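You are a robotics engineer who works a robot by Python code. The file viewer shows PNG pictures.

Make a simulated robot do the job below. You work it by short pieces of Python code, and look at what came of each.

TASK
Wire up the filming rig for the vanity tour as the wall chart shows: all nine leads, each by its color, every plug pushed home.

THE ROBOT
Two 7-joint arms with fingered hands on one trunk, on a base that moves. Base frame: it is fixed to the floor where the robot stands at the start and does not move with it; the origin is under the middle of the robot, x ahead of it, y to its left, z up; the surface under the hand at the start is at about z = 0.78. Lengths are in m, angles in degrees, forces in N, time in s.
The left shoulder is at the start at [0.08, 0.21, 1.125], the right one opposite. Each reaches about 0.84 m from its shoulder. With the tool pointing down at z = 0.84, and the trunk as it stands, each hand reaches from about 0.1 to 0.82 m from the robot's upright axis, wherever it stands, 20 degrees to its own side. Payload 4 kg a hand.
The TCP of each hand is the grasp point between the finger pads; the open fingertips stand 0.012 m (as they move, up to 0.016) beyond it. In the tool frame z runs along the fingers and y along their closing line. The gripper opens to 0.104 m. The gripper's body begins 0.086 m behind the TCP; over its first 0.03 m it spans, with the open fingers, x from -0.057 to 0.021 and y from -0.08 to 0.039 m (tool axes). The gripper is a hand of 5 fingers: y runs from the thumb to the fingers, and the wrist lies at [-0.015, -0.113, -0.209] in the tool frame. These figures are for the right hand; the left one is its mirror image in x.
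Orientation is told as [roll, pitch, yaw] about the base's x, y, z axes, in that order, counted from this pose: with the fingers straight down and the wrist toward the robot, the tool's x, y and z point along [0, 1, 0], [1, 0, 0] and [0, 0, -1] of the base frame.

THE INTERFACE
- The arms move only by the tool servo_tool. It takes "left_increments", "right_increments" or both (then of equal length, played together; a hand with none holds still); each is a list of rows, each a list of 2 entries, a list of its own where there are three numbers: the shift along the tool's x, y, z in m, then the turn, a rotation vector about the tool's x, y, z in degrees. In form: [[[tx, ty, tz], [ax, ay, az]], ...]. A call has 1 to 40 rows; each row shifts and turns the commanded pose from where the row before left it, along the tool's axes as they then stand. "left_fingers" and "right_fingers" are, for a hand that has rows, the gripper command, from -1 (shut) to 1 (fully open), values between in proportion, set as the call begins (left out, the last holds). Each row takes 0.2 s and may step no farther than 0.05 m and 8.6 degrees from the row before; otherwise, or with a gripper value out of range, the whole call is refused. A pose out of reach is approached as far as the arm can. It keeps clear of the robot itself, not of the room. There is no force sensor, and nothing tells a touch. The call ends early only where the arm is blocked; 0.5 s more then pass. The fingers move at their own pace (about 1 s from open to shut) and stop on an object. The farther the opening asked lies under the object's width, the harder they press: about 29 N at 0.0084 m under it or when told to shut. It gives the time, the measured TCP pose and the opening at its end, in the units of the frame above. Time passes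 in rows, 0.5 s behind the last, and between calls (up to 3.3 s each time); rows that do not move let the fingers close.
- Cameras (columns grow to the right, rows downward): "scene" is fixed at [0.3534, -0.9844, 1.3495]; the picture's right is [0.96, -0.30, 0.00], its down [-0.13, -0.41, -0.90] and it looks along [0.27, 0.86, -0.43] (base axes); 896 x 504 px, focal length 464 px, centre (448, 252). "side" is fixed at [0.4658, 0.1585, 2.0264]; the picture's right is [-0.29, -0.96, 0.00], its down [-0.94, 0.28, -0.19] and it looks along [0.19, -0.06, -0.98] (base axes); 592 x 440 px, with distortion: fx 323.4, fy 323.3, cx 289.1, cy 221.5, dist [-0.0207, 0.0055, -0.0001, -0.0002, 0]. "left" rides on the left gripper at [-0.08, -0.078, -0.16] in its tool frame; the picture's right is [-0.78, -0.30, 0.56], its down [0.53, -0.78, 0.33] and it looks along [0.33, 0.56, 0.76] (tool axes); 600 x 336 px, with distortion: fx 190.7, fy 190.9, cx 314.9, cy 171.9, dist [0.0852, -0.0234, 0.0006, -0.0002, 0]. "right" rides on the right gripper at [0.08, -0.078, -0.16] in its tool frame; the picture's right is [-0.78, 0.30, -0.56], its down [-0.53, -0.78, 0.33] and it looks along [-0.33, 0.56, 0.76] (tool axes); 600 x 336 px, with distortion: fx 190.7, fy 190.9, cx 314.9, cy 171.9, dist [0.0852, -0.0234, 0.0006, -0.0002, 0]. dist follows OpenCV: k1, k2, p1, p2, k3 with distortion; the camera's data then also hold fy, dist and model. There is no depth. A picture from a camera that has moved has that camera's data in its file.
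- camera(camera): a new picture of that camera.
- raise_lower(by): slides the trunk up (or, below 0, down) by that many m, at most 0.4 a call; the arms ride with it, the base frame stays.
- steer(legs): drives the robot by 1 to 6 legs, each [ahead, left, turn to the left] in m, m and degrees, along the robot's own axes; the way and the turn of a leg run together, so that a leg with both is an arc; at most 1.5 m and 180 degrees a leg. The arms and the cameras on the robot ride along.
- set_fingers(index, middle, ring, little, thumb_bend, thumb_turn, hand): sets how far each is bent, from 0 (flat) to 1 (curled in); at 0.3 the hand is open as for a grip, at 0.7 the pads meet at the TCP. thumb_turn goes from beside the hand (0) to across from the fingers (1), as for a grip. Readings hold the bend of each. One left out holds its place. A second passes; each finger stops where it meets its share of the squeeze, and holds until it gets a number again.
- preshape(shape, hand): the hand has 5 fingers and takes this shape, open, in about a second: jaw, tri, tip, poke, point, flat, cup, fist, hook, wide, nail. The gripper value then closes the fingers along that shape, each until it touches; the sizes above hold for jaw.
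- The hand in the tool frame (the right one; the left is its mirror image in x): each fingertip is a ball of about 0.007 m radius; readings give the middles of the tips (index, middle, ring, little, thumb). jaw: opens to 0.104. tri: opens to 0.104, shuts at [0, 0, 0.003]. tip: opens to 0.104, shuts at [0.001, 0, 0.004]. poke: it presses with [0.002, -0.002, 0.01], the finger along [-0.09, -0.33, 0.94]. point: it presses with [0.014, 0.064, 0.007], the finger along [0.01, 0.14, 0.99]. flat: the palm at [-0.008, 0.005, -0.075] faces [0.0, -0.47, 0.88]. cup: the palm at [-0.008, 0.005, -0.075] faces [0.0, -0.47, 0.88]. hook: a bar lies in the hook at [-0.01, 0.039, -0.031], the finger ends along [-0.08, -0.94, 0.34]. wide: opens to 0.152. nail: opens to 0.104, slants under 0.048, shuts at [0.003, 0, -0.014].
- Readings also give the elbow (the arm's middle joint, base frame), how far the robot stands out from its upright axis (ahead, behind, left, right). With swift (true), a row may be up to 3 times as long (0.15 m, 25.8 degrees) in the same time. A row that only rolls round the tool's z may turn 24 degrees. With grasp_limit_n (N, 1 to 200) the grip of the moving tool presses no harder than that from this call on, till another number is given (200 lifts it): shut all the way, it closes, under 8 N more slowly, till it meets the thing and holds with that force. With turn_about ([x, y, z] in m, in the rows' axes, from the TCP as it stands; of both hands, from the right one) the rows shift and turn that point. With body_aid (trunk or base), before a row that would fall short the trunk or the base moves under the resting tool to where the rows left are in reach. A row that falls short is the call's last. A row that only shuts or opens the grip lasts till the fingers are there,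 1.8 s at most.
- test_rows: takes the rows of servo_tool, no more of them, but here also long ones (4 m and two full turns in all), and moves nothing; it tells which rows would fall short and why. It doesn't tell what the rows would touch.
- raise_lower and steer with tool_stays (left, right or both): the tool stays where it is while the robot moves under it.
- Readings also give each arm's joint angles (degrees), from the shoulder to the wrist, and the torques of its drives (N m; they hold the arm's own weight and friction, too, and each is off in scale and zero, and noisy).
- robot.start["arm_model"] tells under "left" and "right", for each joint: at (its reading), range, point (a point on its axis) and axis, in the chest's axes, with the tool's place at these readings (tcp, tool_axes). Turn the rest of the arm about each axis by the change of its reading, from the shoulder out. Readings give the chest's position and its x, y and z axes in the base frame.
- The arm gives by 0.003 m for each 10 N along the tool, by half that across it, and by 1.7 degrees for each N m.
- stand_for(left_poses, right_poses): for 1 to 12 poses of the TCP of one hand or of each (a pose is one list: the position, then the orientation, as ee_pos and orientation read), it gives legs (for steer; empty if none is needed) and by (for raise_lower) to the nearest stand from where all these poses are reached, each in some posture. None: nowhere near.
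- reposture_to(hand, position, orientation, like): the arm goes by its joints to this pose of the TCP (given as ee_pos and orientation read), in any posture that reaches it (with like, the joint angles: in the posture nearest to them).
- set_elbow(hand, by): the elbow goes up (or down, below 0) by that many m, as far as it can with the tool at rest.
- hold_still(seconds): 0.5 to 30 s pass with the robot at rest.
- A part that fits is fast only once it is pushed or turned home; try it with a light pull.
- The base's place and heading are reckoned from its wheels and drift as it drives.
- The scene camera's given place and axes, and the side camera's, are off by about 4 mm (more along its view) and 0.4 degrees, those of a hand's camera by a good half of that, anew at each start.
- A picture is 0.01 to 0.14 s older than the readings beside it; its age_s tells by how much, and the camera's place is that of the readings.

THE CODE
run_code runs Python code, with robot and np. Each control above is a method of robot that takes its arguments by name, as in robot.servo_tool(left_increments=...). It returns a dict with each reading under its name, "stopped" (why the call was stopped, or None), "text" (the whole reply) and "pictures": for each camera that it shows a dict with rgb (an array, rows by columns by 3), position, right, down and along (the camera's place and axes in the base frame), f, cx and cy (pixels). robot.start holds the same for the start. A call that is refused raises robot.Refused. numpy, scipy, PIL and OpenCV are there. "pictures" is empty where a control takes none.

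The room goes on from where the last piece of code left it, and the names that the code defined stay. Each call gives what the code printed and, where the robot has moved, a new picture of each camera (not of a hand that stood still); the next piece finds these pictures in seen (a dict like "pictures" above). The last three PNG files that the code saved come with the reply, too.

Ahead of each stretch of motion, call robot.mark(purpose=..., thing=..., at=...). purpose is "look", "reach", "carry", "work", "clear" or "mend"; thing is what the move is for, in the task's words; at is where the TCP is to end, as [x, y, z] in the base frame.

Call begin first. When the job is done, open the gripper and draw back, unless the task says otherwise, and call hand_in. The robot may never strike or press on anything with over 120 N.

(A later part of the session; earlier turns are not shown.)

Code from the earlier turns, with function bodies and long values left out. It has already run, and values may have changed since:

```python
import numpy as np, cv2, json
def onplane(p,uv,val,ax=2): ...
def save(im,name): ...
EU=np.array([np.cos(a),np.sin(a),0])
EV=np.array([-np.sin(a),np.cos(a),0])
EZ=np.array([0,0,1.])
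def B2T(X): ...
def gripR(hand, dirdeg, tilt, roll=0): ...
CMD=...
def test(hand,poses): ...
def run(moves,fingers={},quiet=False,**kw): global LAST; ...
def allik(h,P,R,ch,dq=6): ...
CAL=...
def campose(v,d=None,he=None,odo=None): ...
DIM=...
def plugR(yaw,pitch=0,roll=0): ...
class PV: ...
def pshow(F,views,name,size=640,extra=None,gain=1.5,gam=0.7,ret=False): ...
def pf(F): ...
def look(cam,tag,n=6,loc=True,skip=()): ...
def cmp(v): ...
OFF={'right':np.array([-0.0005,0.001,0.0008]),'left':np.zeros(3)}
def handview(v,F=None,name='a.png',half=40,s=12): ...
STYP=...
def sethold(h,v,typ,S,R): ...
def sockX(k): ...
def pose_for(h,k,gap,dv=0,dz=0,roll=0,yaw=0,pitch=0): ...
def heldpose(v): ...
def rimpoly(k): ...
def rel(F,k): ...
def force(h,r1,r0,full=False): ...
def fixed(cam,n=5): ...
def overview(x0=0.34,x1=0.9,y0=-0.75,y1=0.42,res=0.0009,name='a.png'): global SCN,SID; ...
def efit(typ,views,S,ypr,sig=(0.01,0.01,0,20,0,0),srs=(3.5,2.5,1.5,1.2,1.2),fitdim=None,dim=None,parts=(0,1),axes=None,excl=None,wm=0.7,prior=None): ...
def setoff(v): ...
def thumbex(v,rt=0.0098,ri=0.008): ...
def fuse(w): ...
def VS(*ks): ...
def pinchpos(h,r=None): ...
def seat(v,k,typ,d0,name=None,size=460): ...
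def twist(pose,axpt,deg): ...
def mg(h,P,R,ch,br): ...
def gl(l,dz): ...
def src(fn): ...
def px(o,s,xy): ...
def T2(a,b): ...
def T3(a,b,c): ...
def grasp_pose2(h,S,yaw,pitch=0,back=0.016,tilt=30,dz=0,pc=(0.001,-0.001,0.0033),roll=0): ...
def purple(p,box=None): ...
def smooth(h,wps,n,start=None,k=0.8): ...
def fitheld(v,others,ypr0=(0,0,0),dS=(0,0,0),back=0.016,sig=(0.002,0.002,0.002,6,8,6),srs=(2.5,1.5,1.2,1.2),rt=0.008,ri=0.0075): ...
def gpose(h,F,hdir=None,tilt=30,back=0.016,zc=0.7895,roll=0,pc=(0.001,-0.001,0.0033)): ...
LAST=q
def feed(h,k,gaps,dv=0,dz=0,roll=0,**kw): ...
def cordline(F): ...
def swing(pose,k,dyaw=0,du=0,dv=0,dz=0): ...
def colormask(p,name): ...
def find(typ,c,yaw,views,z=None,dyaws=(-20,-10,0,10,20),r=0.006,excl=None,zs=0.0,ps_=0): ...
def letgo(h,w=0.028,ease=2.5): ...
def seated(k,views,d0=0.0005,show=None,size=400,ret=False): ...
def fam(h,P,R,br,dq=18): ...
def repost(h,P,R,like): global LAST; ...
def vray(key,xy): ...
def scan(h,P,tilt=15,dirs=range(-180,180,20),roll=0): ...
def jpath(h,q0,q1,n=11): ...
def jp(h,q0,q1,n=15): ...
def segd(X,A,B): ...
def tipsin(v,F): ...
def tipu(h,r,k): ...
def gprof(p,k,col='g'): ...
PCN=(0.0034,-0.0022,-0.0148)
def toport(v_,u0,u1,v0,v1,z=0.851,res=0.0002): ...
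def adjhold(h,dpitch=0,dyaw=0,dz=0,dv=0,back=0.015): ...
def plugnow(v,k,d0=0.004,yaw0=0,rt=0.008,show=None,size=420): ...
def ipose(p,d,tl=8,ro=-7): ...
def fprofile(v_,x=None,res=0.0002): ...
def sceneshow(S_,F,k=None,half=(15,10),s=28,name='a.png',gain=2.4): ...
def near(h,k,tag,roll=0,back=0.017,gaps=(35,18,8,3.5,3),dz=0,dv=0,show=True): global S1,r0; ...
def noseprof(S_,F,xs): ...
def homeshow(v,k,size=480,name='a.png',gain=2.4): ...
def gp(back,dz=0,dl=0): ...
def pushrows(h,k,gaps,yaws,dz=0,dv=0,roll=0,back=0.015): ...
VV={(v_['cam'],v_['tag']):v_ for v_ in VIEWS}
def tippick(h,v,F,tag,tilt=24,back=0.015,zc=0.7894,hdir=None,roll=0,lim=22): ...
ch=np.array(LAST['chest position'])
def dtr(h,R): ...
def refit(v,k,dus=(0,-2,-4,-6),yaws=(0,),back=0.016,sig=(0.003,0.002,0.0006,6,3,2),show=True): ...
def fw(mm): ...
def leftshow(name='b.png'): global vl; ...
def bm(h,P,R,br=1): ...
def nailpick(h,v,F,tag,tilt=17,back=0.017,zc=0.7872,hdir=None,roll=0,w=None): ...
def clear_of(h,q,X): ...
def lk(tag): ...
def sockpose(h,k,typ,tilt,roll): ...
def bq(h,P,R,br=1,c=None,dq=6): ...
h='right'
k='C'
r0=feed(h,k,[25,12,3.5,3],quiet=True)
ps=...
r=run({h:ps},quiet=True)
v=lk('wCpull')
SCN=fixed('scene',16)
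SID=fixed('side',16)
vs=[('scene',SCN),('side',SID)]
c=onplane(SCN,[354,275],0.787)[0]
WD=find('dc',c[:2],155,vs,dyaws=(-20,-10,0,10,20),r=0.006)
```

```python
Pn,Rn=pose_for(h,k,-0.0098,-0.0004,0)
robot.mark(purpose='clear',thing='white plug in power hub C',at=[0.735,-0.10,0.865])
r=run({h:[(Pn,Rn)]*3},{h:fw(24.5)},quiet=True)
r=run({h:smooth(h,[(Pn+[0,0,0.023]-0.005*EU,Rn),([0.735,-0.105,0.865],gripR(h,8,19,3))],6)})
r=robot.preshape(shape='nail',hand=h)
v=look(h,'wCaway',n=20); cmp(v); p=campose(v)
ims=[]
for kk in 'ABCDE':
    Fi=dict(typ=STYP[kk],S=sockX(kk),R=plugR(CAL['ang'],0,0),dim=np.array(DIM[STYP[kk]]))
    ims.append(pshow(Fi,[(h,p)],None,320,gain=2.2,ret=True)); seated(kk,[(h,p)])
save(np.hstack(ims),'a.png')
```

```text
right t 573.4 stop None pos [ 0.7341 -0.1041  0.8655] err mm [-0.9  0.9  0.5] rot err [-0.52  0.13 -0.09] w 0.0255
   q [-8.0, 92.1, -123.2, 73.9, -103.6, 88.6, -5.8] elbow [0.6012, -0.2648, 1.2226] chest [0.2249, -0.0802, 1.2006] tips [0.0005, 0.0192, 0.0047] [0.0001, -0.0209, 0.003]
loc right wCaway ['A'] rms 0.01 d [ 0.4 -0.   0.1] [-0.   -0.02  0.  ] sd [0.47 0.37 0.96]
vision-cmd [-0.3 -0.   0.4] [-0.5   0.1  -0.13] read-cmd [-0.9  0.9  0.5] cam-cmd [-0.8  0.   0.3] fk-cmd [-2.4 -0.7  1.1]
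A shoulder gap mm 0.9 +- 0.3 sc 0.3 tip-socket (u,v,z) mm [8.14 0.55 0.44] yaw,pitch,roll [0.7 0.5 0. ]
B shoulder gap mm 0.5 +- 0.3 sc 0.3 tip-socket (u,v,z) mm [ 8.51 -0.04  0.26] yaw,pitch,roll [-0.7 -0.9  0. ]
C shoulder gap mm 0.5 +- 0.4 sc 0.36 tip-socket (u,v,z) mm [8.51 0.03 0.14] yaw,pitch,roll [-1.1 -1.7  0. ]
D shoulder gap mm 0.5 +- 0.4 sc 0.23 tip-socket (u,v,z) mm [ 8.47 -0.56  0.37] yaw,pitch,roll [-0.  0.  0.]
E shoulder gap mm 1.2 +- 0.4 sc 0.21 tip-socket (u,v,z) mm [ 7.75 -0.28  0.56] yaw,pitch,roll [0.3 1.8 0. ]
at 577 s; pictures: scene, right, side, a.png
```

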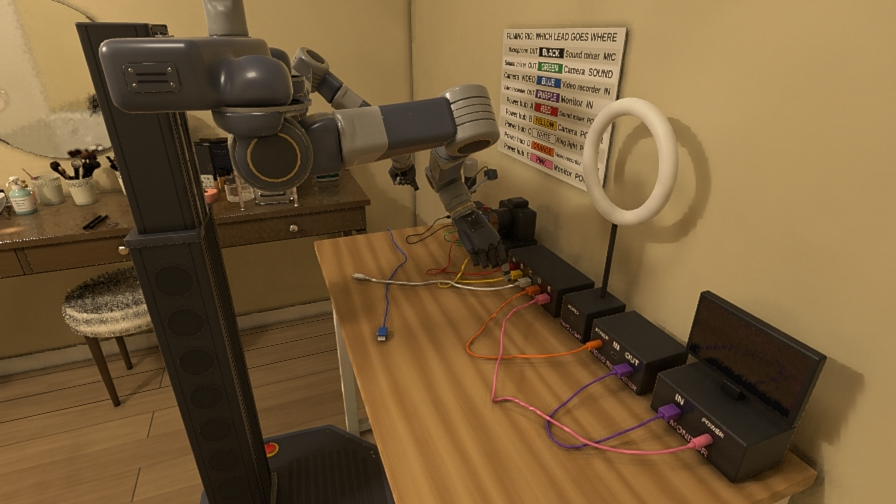

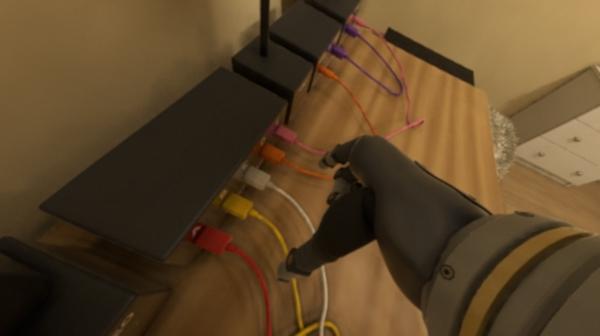

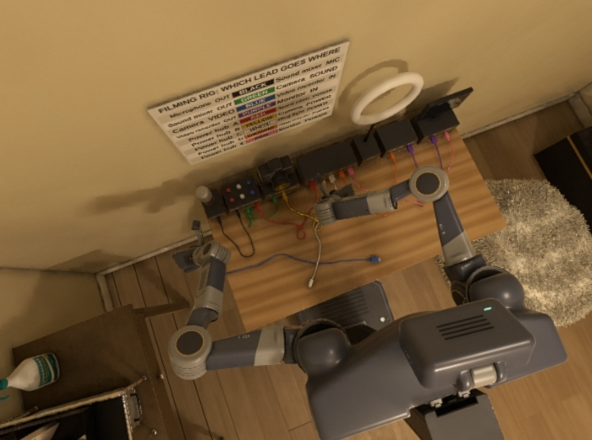

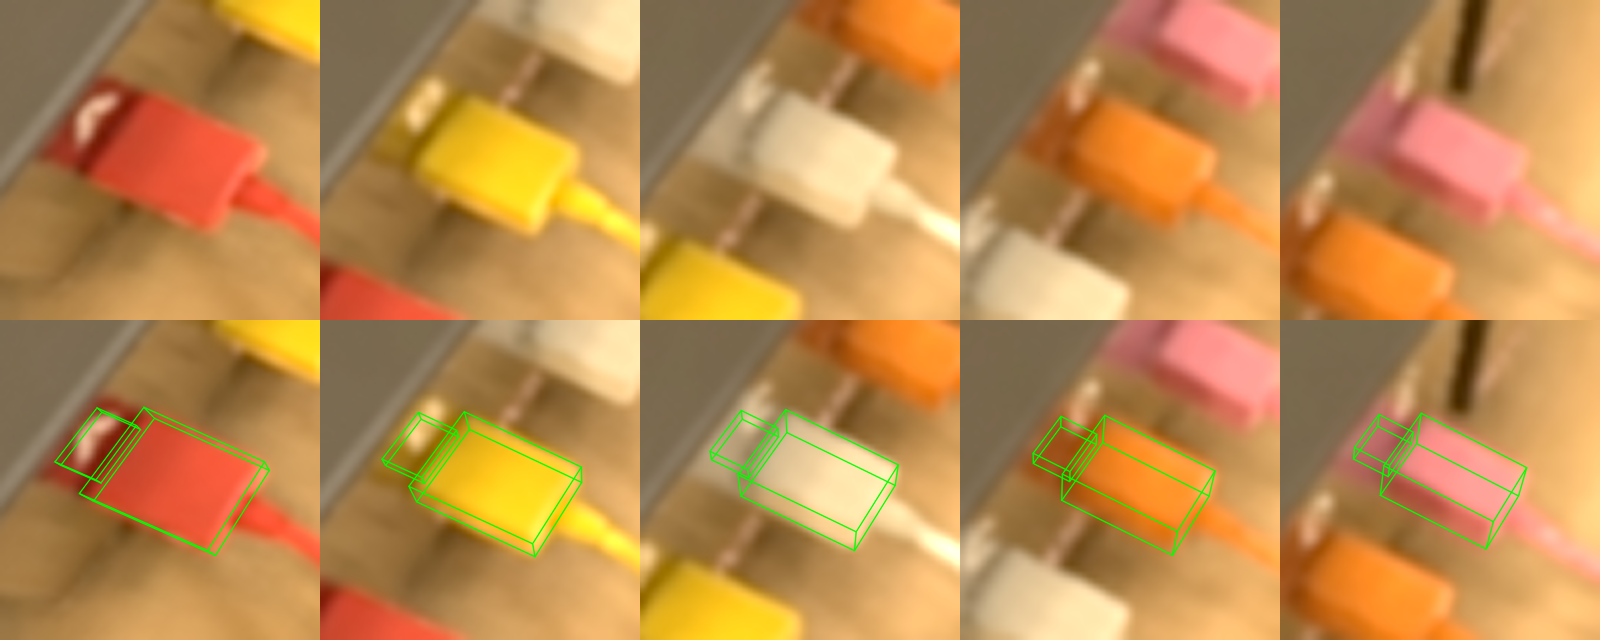

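```python
OFF[h]=np.array([-0.001,0.0,0.0])
Pg,Rg=gpose(h,WD,hdir=143,tilt=16,back=0.017,zc=0.7876,pc=PCN,roll=7); Ph=Pg+[0,0,0.028]
ps=smooth(h,[([0.62,0.02,0.86],gripR(h,55,14,10)),([0.50,0.075,0.835],gripR(h,120,14,11)),(Ph,Rg)],16,k=0.5); t=test(h,ps+[(Pg,Rg)]); print(len(ps),t[:300])
if t.startswith('every'):
    robot.mark(purpose='reach',thing='white lead, round plug',at=[float(x) for x in Pg])
    r=run({h:ps},{h:fw(23)})
    v=look(h,'wdh',n=12); cmp(v); p=campose(v)
    F=find('dc',WD['S'][:2],143,[(h,p)],dyaws=(-6,0,6),r=0.003,excl={h:thumbex(v,0.008)}); pf(F); tipsin(v,F); handview(v,F,'a.png',45,6)
```

```text
25 every row is in reach
right fingertips at the last pose, as now bent (base frame): [[0.482, 0.125, 0.762], [0.466, 0.067, 0.814], [0.479, 0.054, 0.819], [0.489, 0.045, 0.821], [0.412, 0.031, 0.778]]
right t 584.5 stop None pos [0.4492 0.079  0.801 ] err mm [0.3 1.2 0.7] rot err [-0.12  0.34  0.18] w 0.0234
   q [-13.3, 83.3, -127.6, 100.5, -145.6, 36.7, -77.2] elbow [0.5972, -0.2376, 1.1765] chest [0.2244, -0.0802, 1.2003] tips [0.0017, 0.0179, -0.0137] [0.0022, -0.0192, -0.0149]
loc right wdh ['mixMIC', 'mixOUT', 'mixPOW', 'camSND', 'camPOW', 'nMic', 'nCam'] rms 0.06 d [ 1.2 -0.3 -0.1] [-0.04 -0.04 -0.02] sd [0.53 0.56 0.58]
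vision-cmd [ 0.2  1.9 -0.6] [-0.19  0.21  0.15] read-cmd [0.3 1.2 0.7] cam-cmd [-1.2  2.3 -0.4] fk-cmd [-1.7  0.6 -0.6]
dc S [0.4356 0.0883 0.787 ] ypr [142.3   0.    0. ] dim [28.  11.8 11.8  9.   5.5  5.5] sd [0.29 0.26 0.  ] [0.8 0.  0. ] 0.39
tips in plug frame [[-17.8, -20.9, 24.0], [-18.2, 15.8, 30.0]]
at 585 s; pictures: scene, right, side, a.png
```

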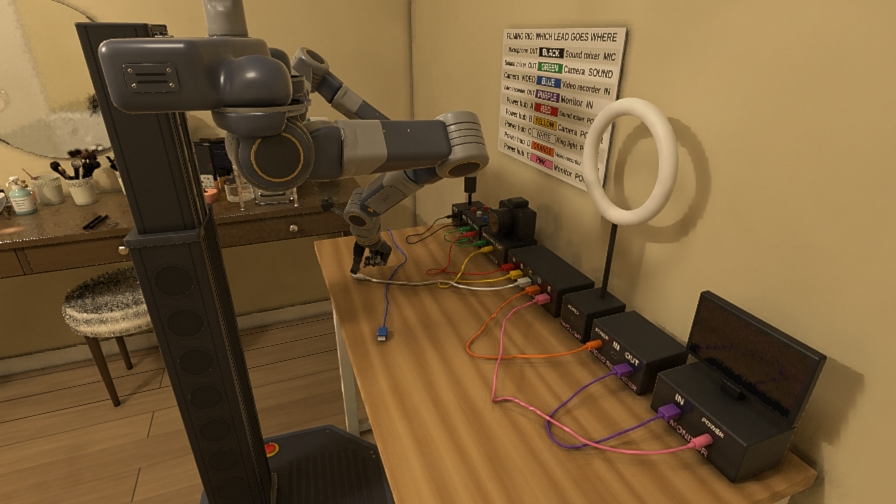

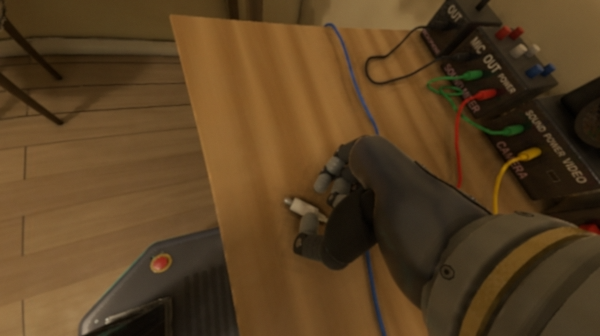

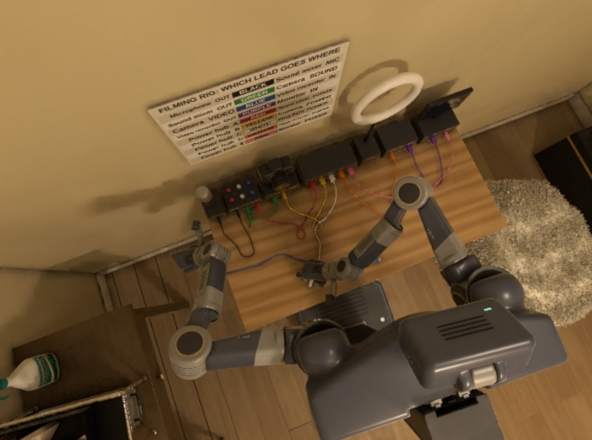

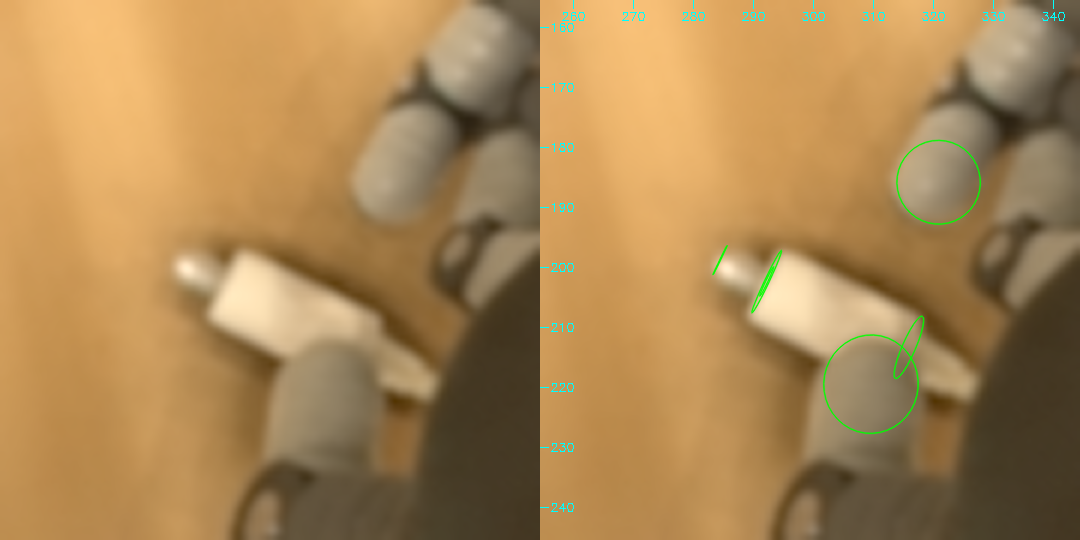

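```python
k='ring'
setoff(v); print(test(h,[gpose(h,F,tilt=16,back=0.018,zc=0.7877,pc=PCN,roll=4)])[:200])
v,F=nailpick(h,v,F,'wdg',tilt=16,back=0.018,zc=0.7877,roll=4,w=20)
```

```text
every row is in reach
right fingertips at the last pose, as now bent (base frame): [[0.462, 0.092, 0.785], [0.465, 0.064, 0.815], [0.478, 0.051, 0.818], [0.488, 0.042, 0.822], [0.439, 0.061, 0.788]]
step [ 0.0008 -0.0009 -0.0273]
right t 587.4 stop None pos [0.4478 0.0785 0.7736] err mm [-1.9  1.7  0.6] rot err [0.02 0.36 0.17] w 0.0092
   q [-9.4, 74.0, -126.6, 98.6, -156.7, 39.3, -77.4] elbow [0.5909, -0.2594, 1.1283] chest [0.2244, -0.0795, 1.2003] tips [0.0027, 0.0102, -0.0143] [0.0017, -0.0129, -0.0149]
loc right wdg ['mixMIC', 'mixOUT', 'mixPOW', 'camSND', 'camPOW', 'nMic', 'nCam'] rms 0.05 d [ 1.6 -0.2 -0.2] [-0.06 -0.04 -0.04] sd [0.52 0.55 0.59]
vision-cmd [-0.5  2.   0.1] [-0.08  0.3   0.09] read-cmd [-1.9  1.7  0.6] cam-cmd [-2.3  2.4  0.2] fk-cmd [-1.6  1.5  1.1]
dc S [0.4356 0.0883 0.7866] ypr [143.1   0.    0. ] dim [28.  11.8 11.8  9.   5.5  5.5] sd [0.35 0.29 0.  ] [0.8 0.  0. ] 0.43
tips in plug frame [[-18.1, -11.9, 0.1], [-18.9, 11.1, 2.1]]
at 587 s; pictures: scene, right, side, a.png
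```

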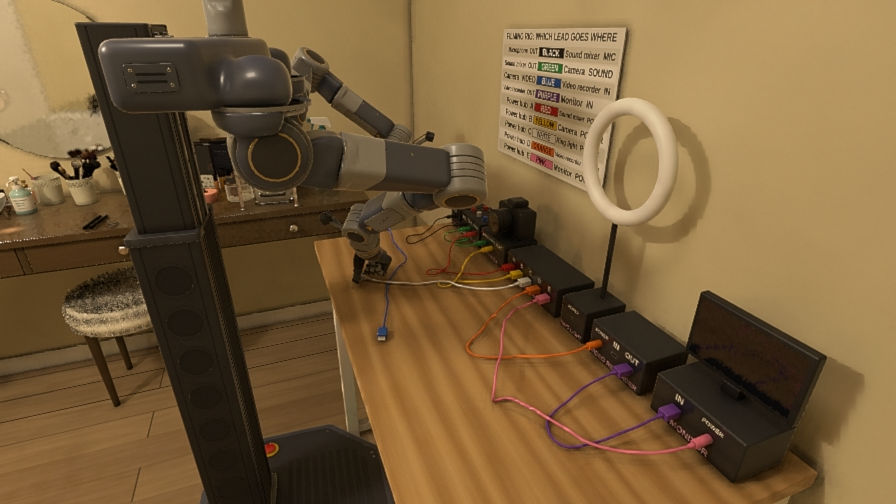

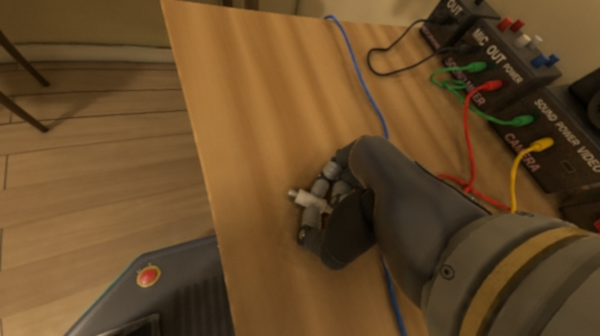

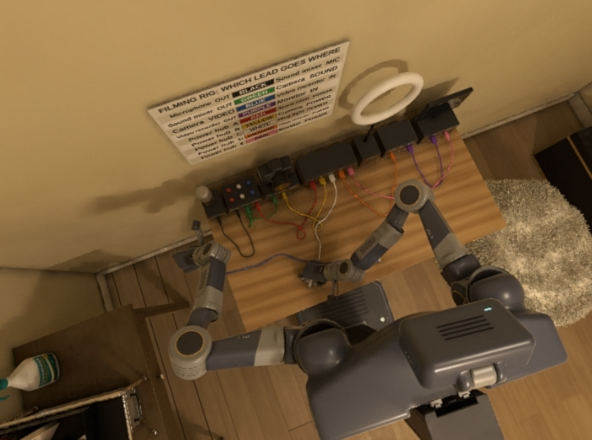

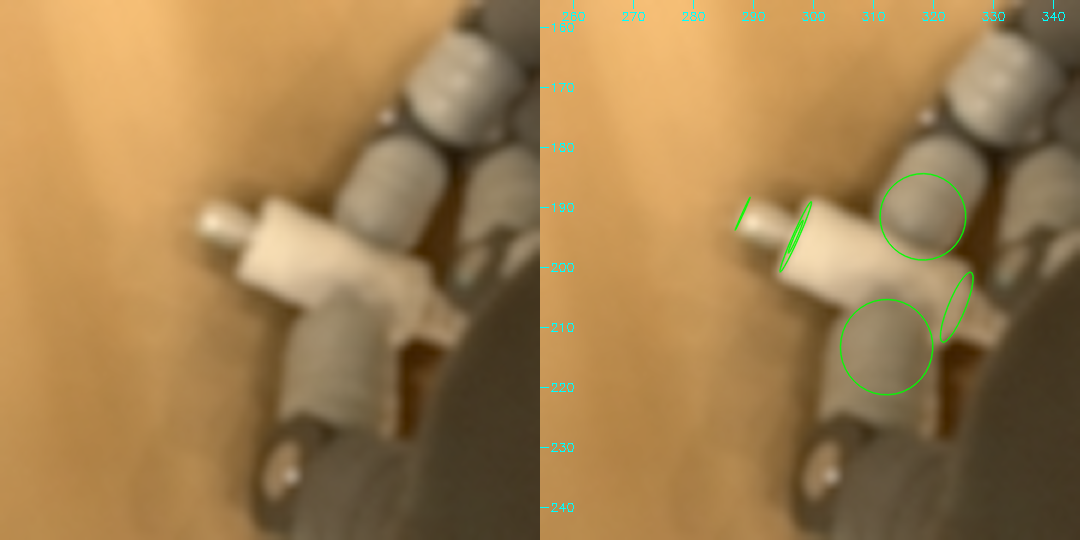

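```python
P0c,R0c=CMD[h]; OFF[h]=np.array([-0.0005,0.0006,-0.0004])
PS,RS=pose_for(h,k,0.04)
ps=smooth(h,[(P0c+[0.003,-0.001,0.028],gripR(h,140,15,7)),([0.55,0.0,0.90],gripR(h,85,13,14)),([0.64,-0.17,0.89],gripR(h,28,15,10)),([0.71,-0.285,0.825],gripR(h,6,16,5)),(PS,RS)],18,k=0.55); t=test(h,ps); print(len(ps),t[:300])
if t.startswith('every'):
    robot.mark(purpose='carry',thing='white lead, round plug to the ring light POWER socket',at=[float(x) for x in PS])
    r=run({h:ps},{h:-1},grasp_limit_n=16)
    v=look(h,'wds',n=16); cmp(v)
    F,vs=fitheld(v,[],back=0.018,sig=(0.002,0.002,0.0003,6,1,0)); rel(F,k); tipsin(v,F)
    S1=fixed('scene',24)
    pshow(F,vs,'a.png',420,extra=[rimpoly(k)],gain=2.0); sceneshow(S1,F,k,name='b.png',s=16,gain=2.2,half=(32,16))
```

```text
30 every row is in reach
right fingertips at the last pose, as now bent (base frame): [[0.768, -0.305, 0.818], [0.744, -0.296, 0.855], [0.727, -0.294, 0.857], [0.714, -0.295, 0.86], [0.765, -0.283, 0.82]]
right t 593.9 stop None pos [ 0.7671 -0.2936  0.8047] err mm [-1.7  1.5 -0.4] rot err [-0.16  0.28  0.03] w 0.0078
   q [24.1, 81.0, -119.5, 78.5, -124.0, 81.8, -19.7] elbow [0.5653, -0.4304, 1.1638] chest [0.2248, -0.081, 1.1994] tips [0.004, 0.0103, -0.0132] [0.0028, -0.0128, -0.0149]
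no labels
vision-cmd [-0.5  1.8 -0.3] [-0.17  0.23  0.04] read-cmd [-1.7  1.5 -0.4] cam-cmd [-0.5  1.8 -0.3] fk-cmd [-2.3  0.9  1. ]
tip-socket (u,v,z) mm [-39.2    2.27  -0.03] yaw,pitch,roll [-1.3 -0.2 -0.2]
tips in plug frame [[-16.9, -13.6, -0.6], [-18.8, 9.4, 2.4]]
at 594 s; pictures: scene, right, side, a.png, b.png
```

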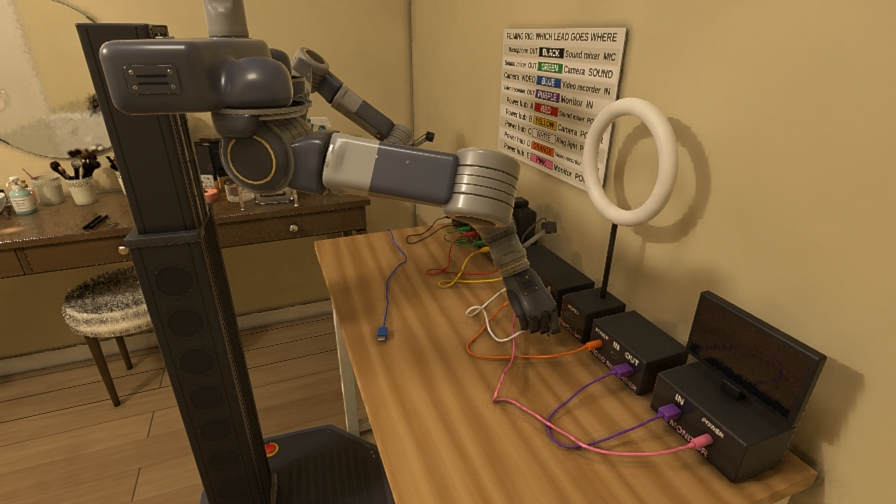

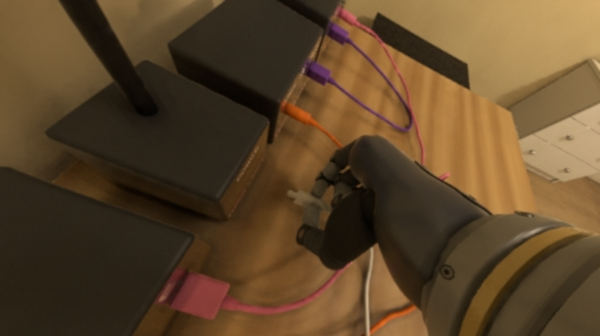

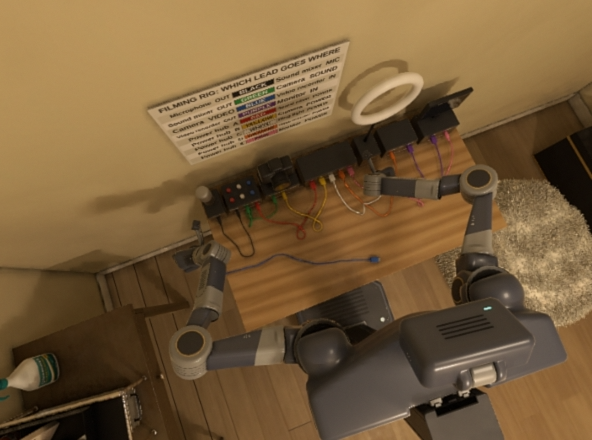

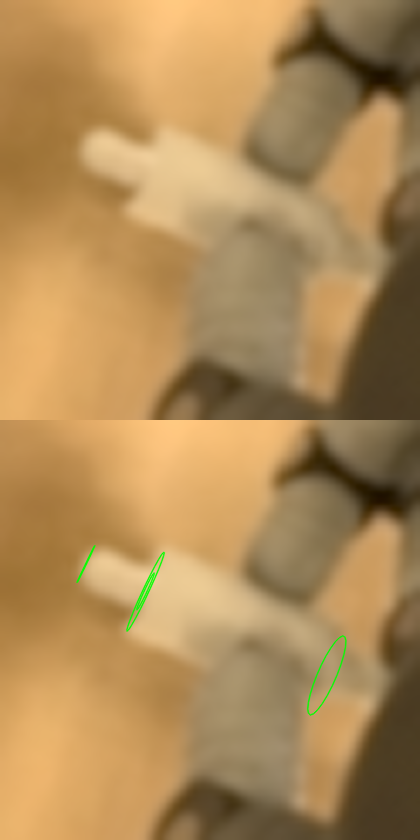

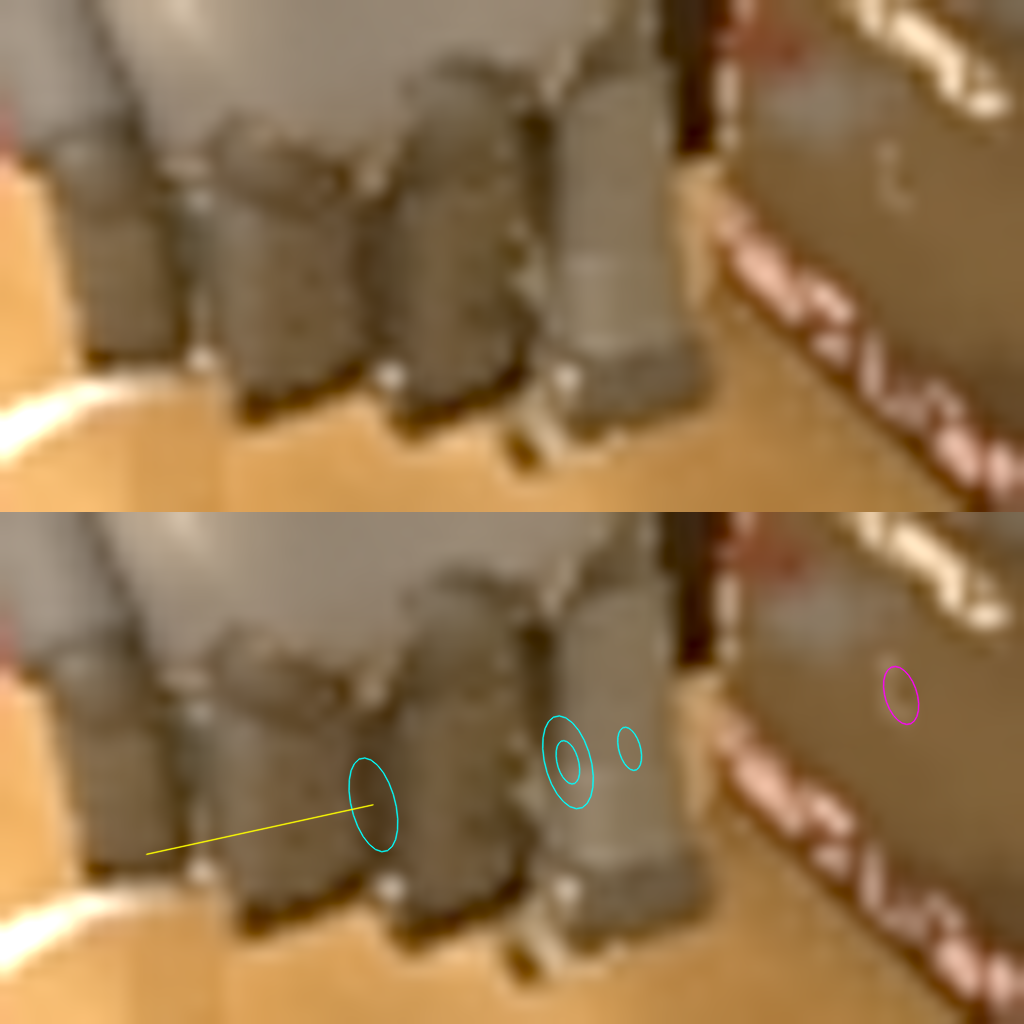

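```python
sethold(h,v,'dc',F['S']-0.0012*EZ-0.00055*EV,plugR(F['ypr'][0],0,0)); OFF[h]=np.array([-0.0009,0.0012,-0.0004])
r0=feed(h,k,[29,14,4,3],quiet=True); tipu(h,r0,k)
v=lk('wdn')
F,vs=fitheld(v,[],back=0.018,sig=(0.002,0.002,0.0003,6,1,0)); rel(F,k); rel(heldpose(v),k)
pshow(F,vs,'a.png',420,extra=[rimpoly(k)],gain=2.2)
seated('E',[(h,campose(v))]); seated('recPOW',[(h,campose(v))]);
```

```text
tip by reading (u,v,z) mm [-4.1  0.4 -1.5] w 0.0079 [0.004, 0.0103, -0.0132] [0.0028, -0.0128, -0.0149]
vision-cmd [-1.5  1.3 -2.1] [-0.12  0.1   0.08] read-cmd [-2.   1.4 -1.9] cam-cmd [-1.5  1.3 -2.1] fk-cmd [-2.5  1.1  0.6]
tip-socket (u,v,z) mm [-3.69  0.45 -1.74] yaw,pitch,roll [-0.4 -0.1 -0.1]
tip-socket (u,v,z) mm [-3.59  0.24 -1.75] yaw,pitch,roll [ 0.1 -0.1 -0.1]
E shoulder gap mm 1.0 +- 0.2 sc 0.47 tip-socket (u,v,z) mm [ 7.96 -0.09  0.18] yaw,pitch,roll [ 0.6 -1.6  0. ]
recPOW shoulder gap mm 0.0 +- 0.5 sc 0.35 tip-socket (u,v,z) mm [ 8.99  0.19 -0.15] yaw,pitch,roll [-1.8 -0.3 -0. ]
at 595 s; pictures: scene, right, side, a.png
```

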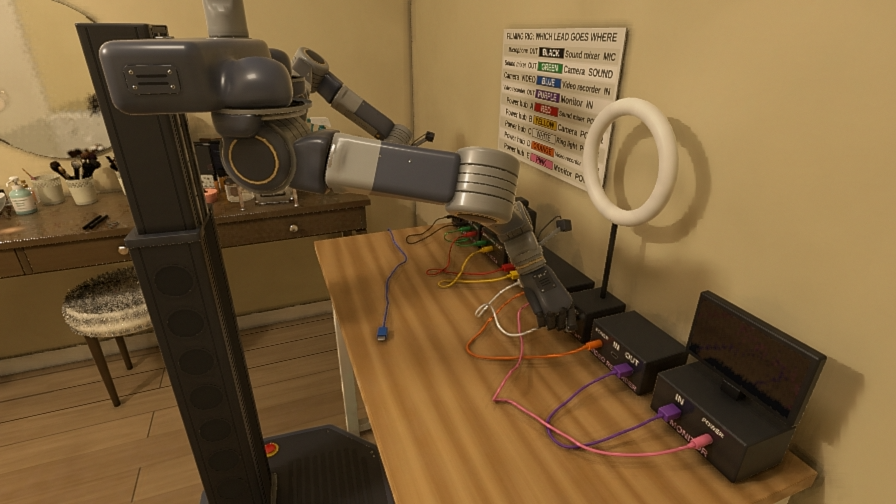

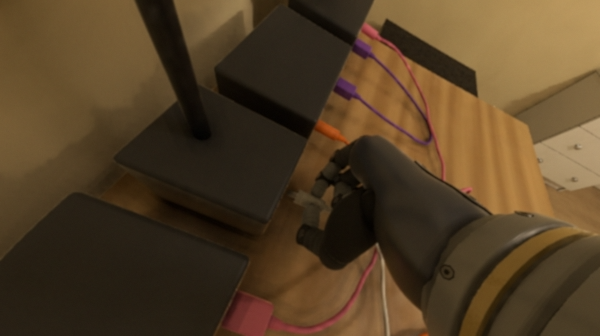

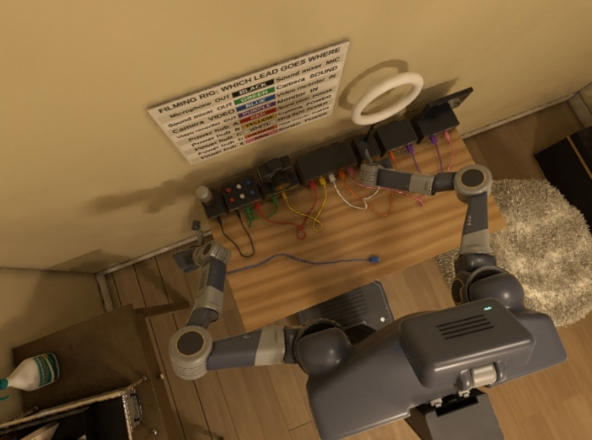

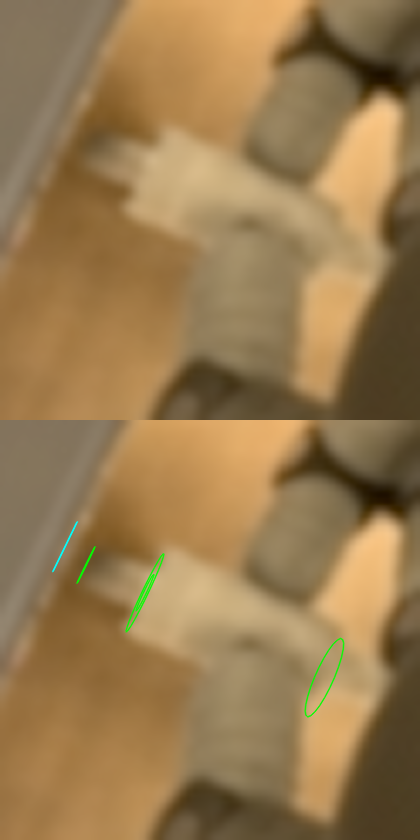

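```python
robot.mark(purpose='work',thing='push the white plug into the ring light POWER socket',at=[float(x) for x in pose_for(h,k,-0.009)[0]])
r=feed(h,k,[2,0,-2,-4,-5.5,-5.5],dv=0,dz=1.4,quiet=True); tipu(h,r,k); force(h,r,r0)
v=lk('wdin'); homeshow(v,k)
```

```text
tip by reading (u,v,z) mm [2.5 0.8 1.1] w 0.0074 [0.0041, 0.0091, -0.014] [0.0024, -0.0117, -0.0156]
hand pushes (u,v,z) N [3.2 0.3 0. ] resid [-0.01  0.22  0.11 -0.23  0.07 -0.   -0.02]
vision-cmd [-3.8  1.5 -1.3] [-0.1   0.12  0.01] read-cmd [-4.   1.7 -0.7] cam-cmd [-3.8  1.5 -1.3] fk-cmd [-5.   0.4  0.3]
tips in plug frame [[-23.3, -11.3, 2.2], [-25.6, 9.3, 4.7]]
at 597 s; pictures: scene, right, side, a.png
```

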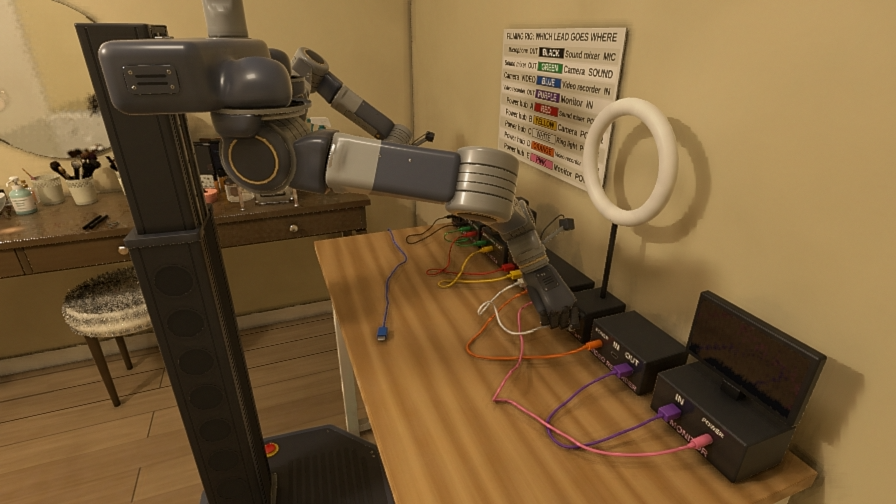

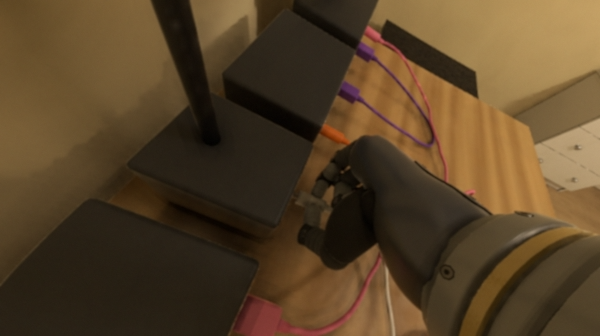

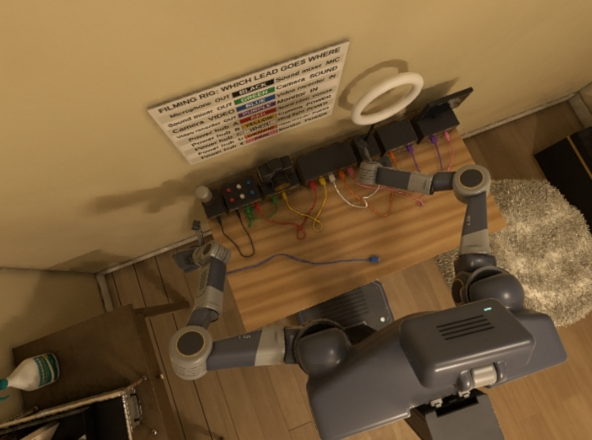

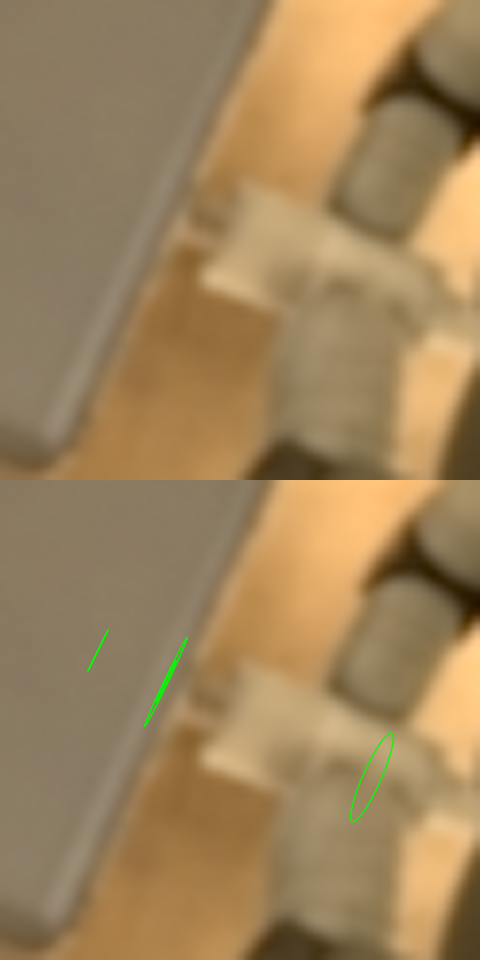

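```python
r=run({h:pushrows(h,k,[-7,-8.5,-8.5],[-0.5,-1,-1],dz=1.2,dv=0.3)},quiet=True); tipu(h,r,k); force(h,r,r0)
v=lk('wdin2'); homeshow(v,k)
```

```text
tip by reading (u,v,z) mm [ 3.9 -2.1 -0.1] w 0.0073 [0.0069, 0.0091, -0.0136] [0.0012, -0.0115, -0.0156]
hand pushes (u,v,z) N [8.1 3.4 1.8] resid [-0.1  -0.1   0.37 -0.52  0.04  0.02 -0.11]
vision-cmd [-5.4 -0.4 -1.4] [-0.33  0.26 -0.38] read-cmd [-5.4 -1.1 -1.6] cam-cmd [-5.4 -0.4 -1.4] fk-cmd [-5.8 -2.1 -0.5]
tips in plug frame [[-19.5, -12.8, 2.2], [-25.3, 7.8, 3.9]]
at 598 s; pictures: scene, side, a.png
```

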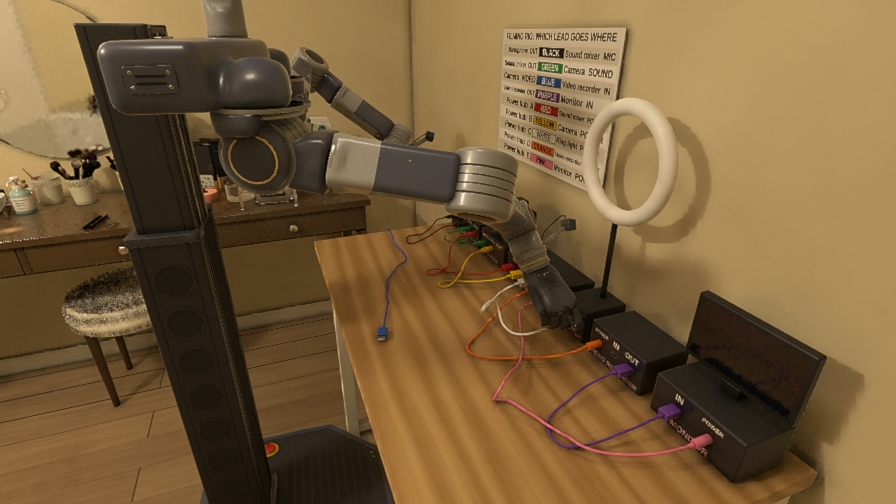

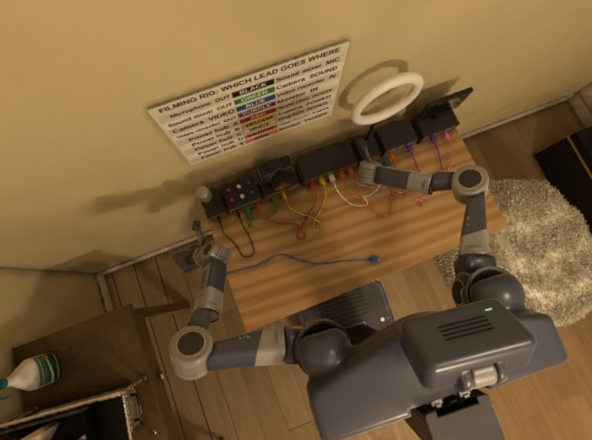

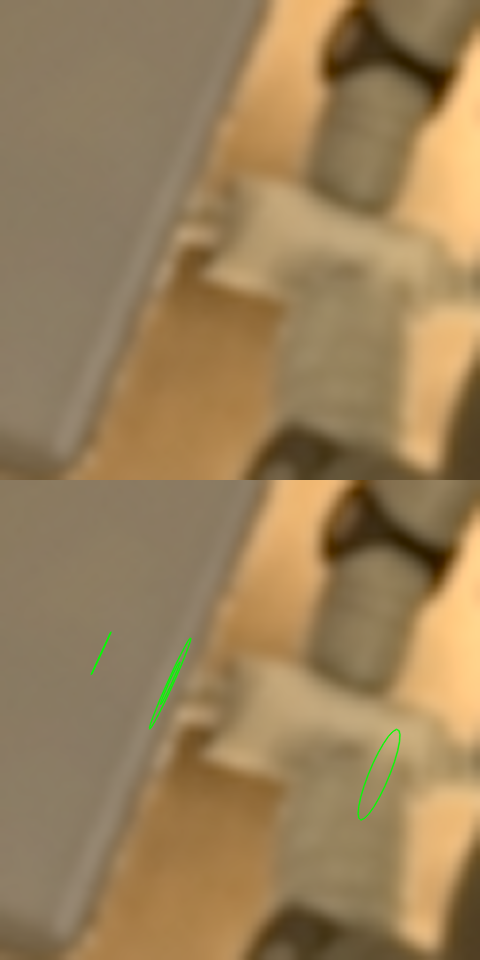

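```python
F,vs=fitheld(v,[],back=0.018,dS=(-2,0,0),ypr0=(9,0,0),sig=(0.002,0.002,0.0003,5,1,0)); rel(F,k); tipsin(v,F)
pshow(F,vs,'a.png',480,extra=[rimpoly(k)],gain=2.4)
print(v['read']['right_fingertips'],dtr(h,CMD[h][1]))
```

```text
tip-socket (u,v,z) mm [1.46 1.69 0.04] yaw,pitch,roll [ 6.7 -0.3 -0.3]
tips in plug frame [[-13.6, -11.9, 2.0], [-16.9, 9.2, 3.8]]
[[0.0069, 0.0091, -0.0136], [-0.0082, -0.003, -0.0576], [-0.0252, -0.0047, -0.065], [-0.0367, -0.0049, -0.07], [0.0012, -0.0115, -0.0156]] [ 4.  15.9  4.1]
at 598 s; pictures: a.png
```

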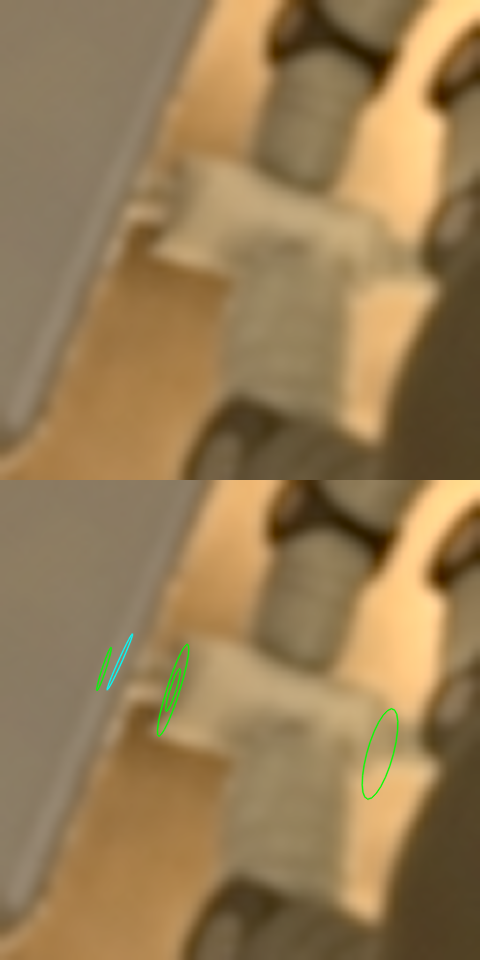

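```python
def getv(tag,cam):
    c=[vv for vv in (VV.values() if isinstance(VV,dict) else VV) if vv['tag']==tag and vv['cam']==cam]
    return c[-1] if c else None
def refoff(v,ks):
    out=[]
    for kk in ks:
        F=efit(STYP[kk],[(v['cam'],campose(v))],sockX(kk),[CAL['ang'],0,0],sig=(0.003,0.003,0,0,0,0),srs=(2,1.5,1.2),axes=[EU,EV,EZ],parts=(0,))
        out.append(np.round(B2T(F['S']-sockX(kk))[:2]*1e3,1).tolist())
    return out
print(type(VV),len(VV))
for t in ('wds','wdn','wdin','wdin2'):
    vv=getv(t,'right') or (v if t=='wdin2' else None)
    print(t,None if vv is None else refoff(vv,['E','recOUT','monIN']))
```

```text
<class 'dict'> 79
wds None
wdn None
wdin None
wdin2 [[2.1, 0.4], [-0.3, 1.5], [0.0, 1.4]]
at 598 s; pictures: none, as the robot has not moved
```

```python
sethold(h,v,'dc',F['S'],plugR(F['ypr'][0]+0.5,0,0))
P1,R1=pose_for(h,k,-0.0035,0.0002,0.0012); print(np.round(B2T(P1-CMD[h][0])*1e3,1),dtr(h,R1))
ps=smooth(h,[(P1,R1)],3)+[(P1,R1)]+pushrows(h,k,[-5,-6.5,-6.5],[0,0,0],dz=1.2,dv=0.6)
r=run({h:ps},quiet=True); tipu(h,r,k); force(h,r,r0)
v=lk('wdin3'); homeshow(v,k); print(refoff(v,['E','recOUT','monIN']))
```

```text
[-2.9  0.2  0.1] [-3.6 15.7  3.8]
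  tip by reading (u,v,z) mm [ 3.3 -0.3  1.2] w 0.0068 [0.0069, 0.0091, -0.0136] [0.0026, -0.0124, -0.0143]
hand pushes (u,v,z) N [7.  0.7 2.3] resid [-0.18  1.01  0.08 -0.74  0.16 -0.01 -0.12]
vision-cmd [-4.4  0.2 -1.2] [-0.29  0.43 -0.17] read-cmd [-4.1  0.  -0.2] cam-cmd [-4.4  0.2 -1.2] fk-cmd [-6.4  0.4  0.4]
tips in plug frame [[-19.7, -11.8, 2.6], [-20.9, 10.0, 3.4]]
[[0.3, -0.7], [0.3, 0.3], [0.2, 0.0]]
at 599 s; pictures: scene, right, side, a.png
```

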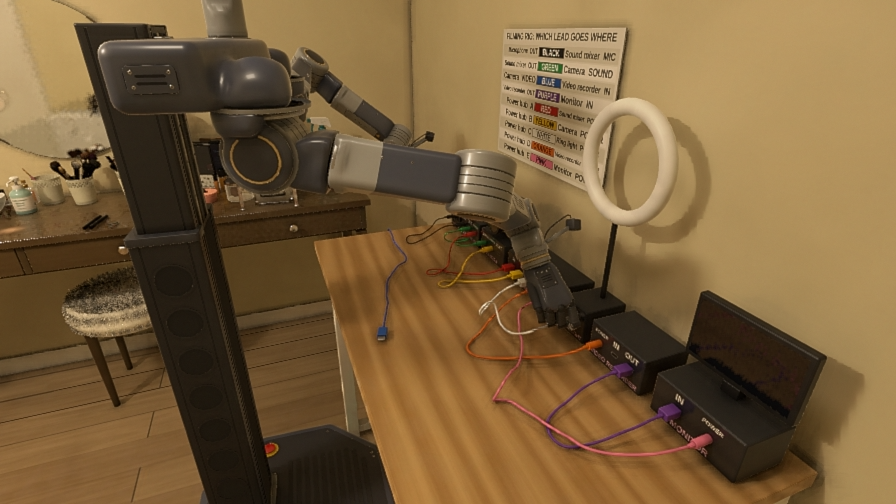

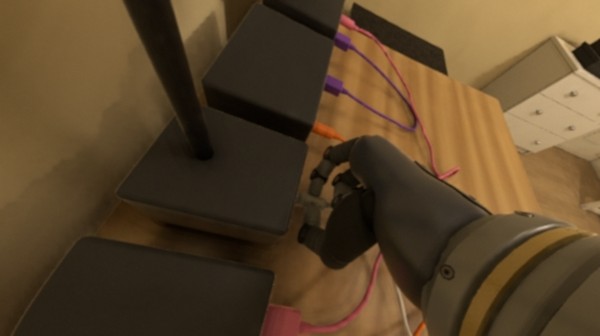

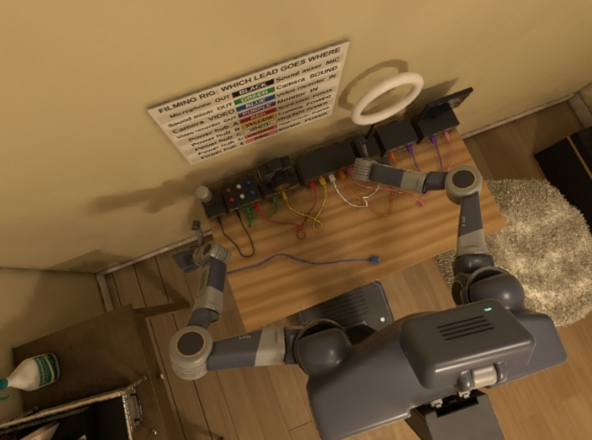

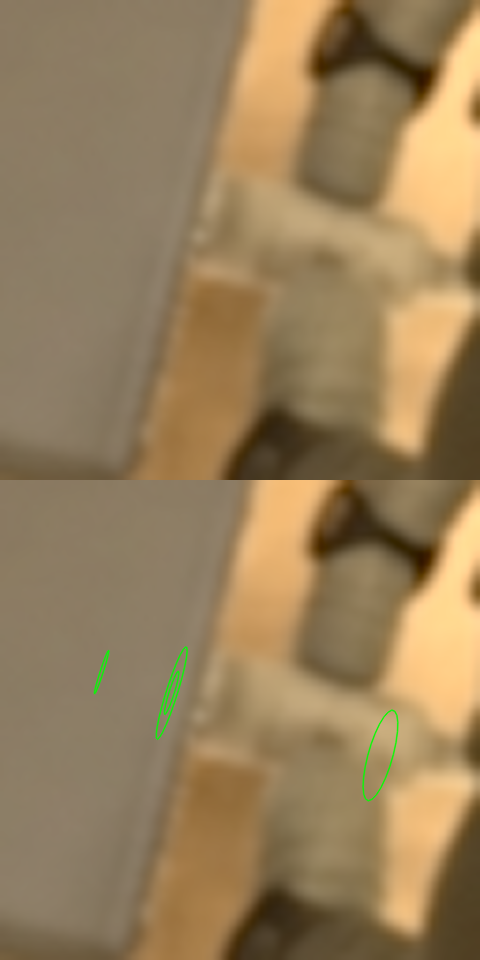

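```python
ps=[]
for g,y,dz,dv in [(-7.5,0,0.7,1.5),(-10,-0.5,0.5,2.1),(-12.5,-1,0.6,2.4),(-15,-1,0.8,2.6),(-17,-1,0.9,2.6),(-17,-1,0.9,2.6)]: ps+=pushrows(h,k,[g],[y],dz=dz,dv=dv)
r=run({h:ps},quiet=True); tipu(h,r,k); force(h,r,r0)
v=lk('wdin4'); homeshow(v,k); print(refoff(v,['E','recOUT','monIN']))
```

```text
tip by reading (u,v,z) mm [9.4 1.9 0.2] w 0.0068 [0.0047, 0.0096, -0.0142] [0.0029, -0.0122, -0.0145]
hand pushes (u,v,z) N [14.2 -0.2 -1.9] resid [-0.11  0.99  0.03 -0.63  0.08 -0.01 -0.18]
vision-cmd [-8.3  0.8 -1.3] [-0.03  0.28 -0.04] read-cmd [-8.5  0.3 -1. ] cam-cmd [-8.3  0.8 -1.3] fk-cmd [-10.2   0.7   1.6]
tips in plug frame [[-15.5, -9.2, 2.1], [-13.9, 12.6, 3.3]]
[[-0.3, -0.8], [0.2, 1.3], [0.5, 1.7]]
at 600 s; pictures: scene, right, side, a.png
```

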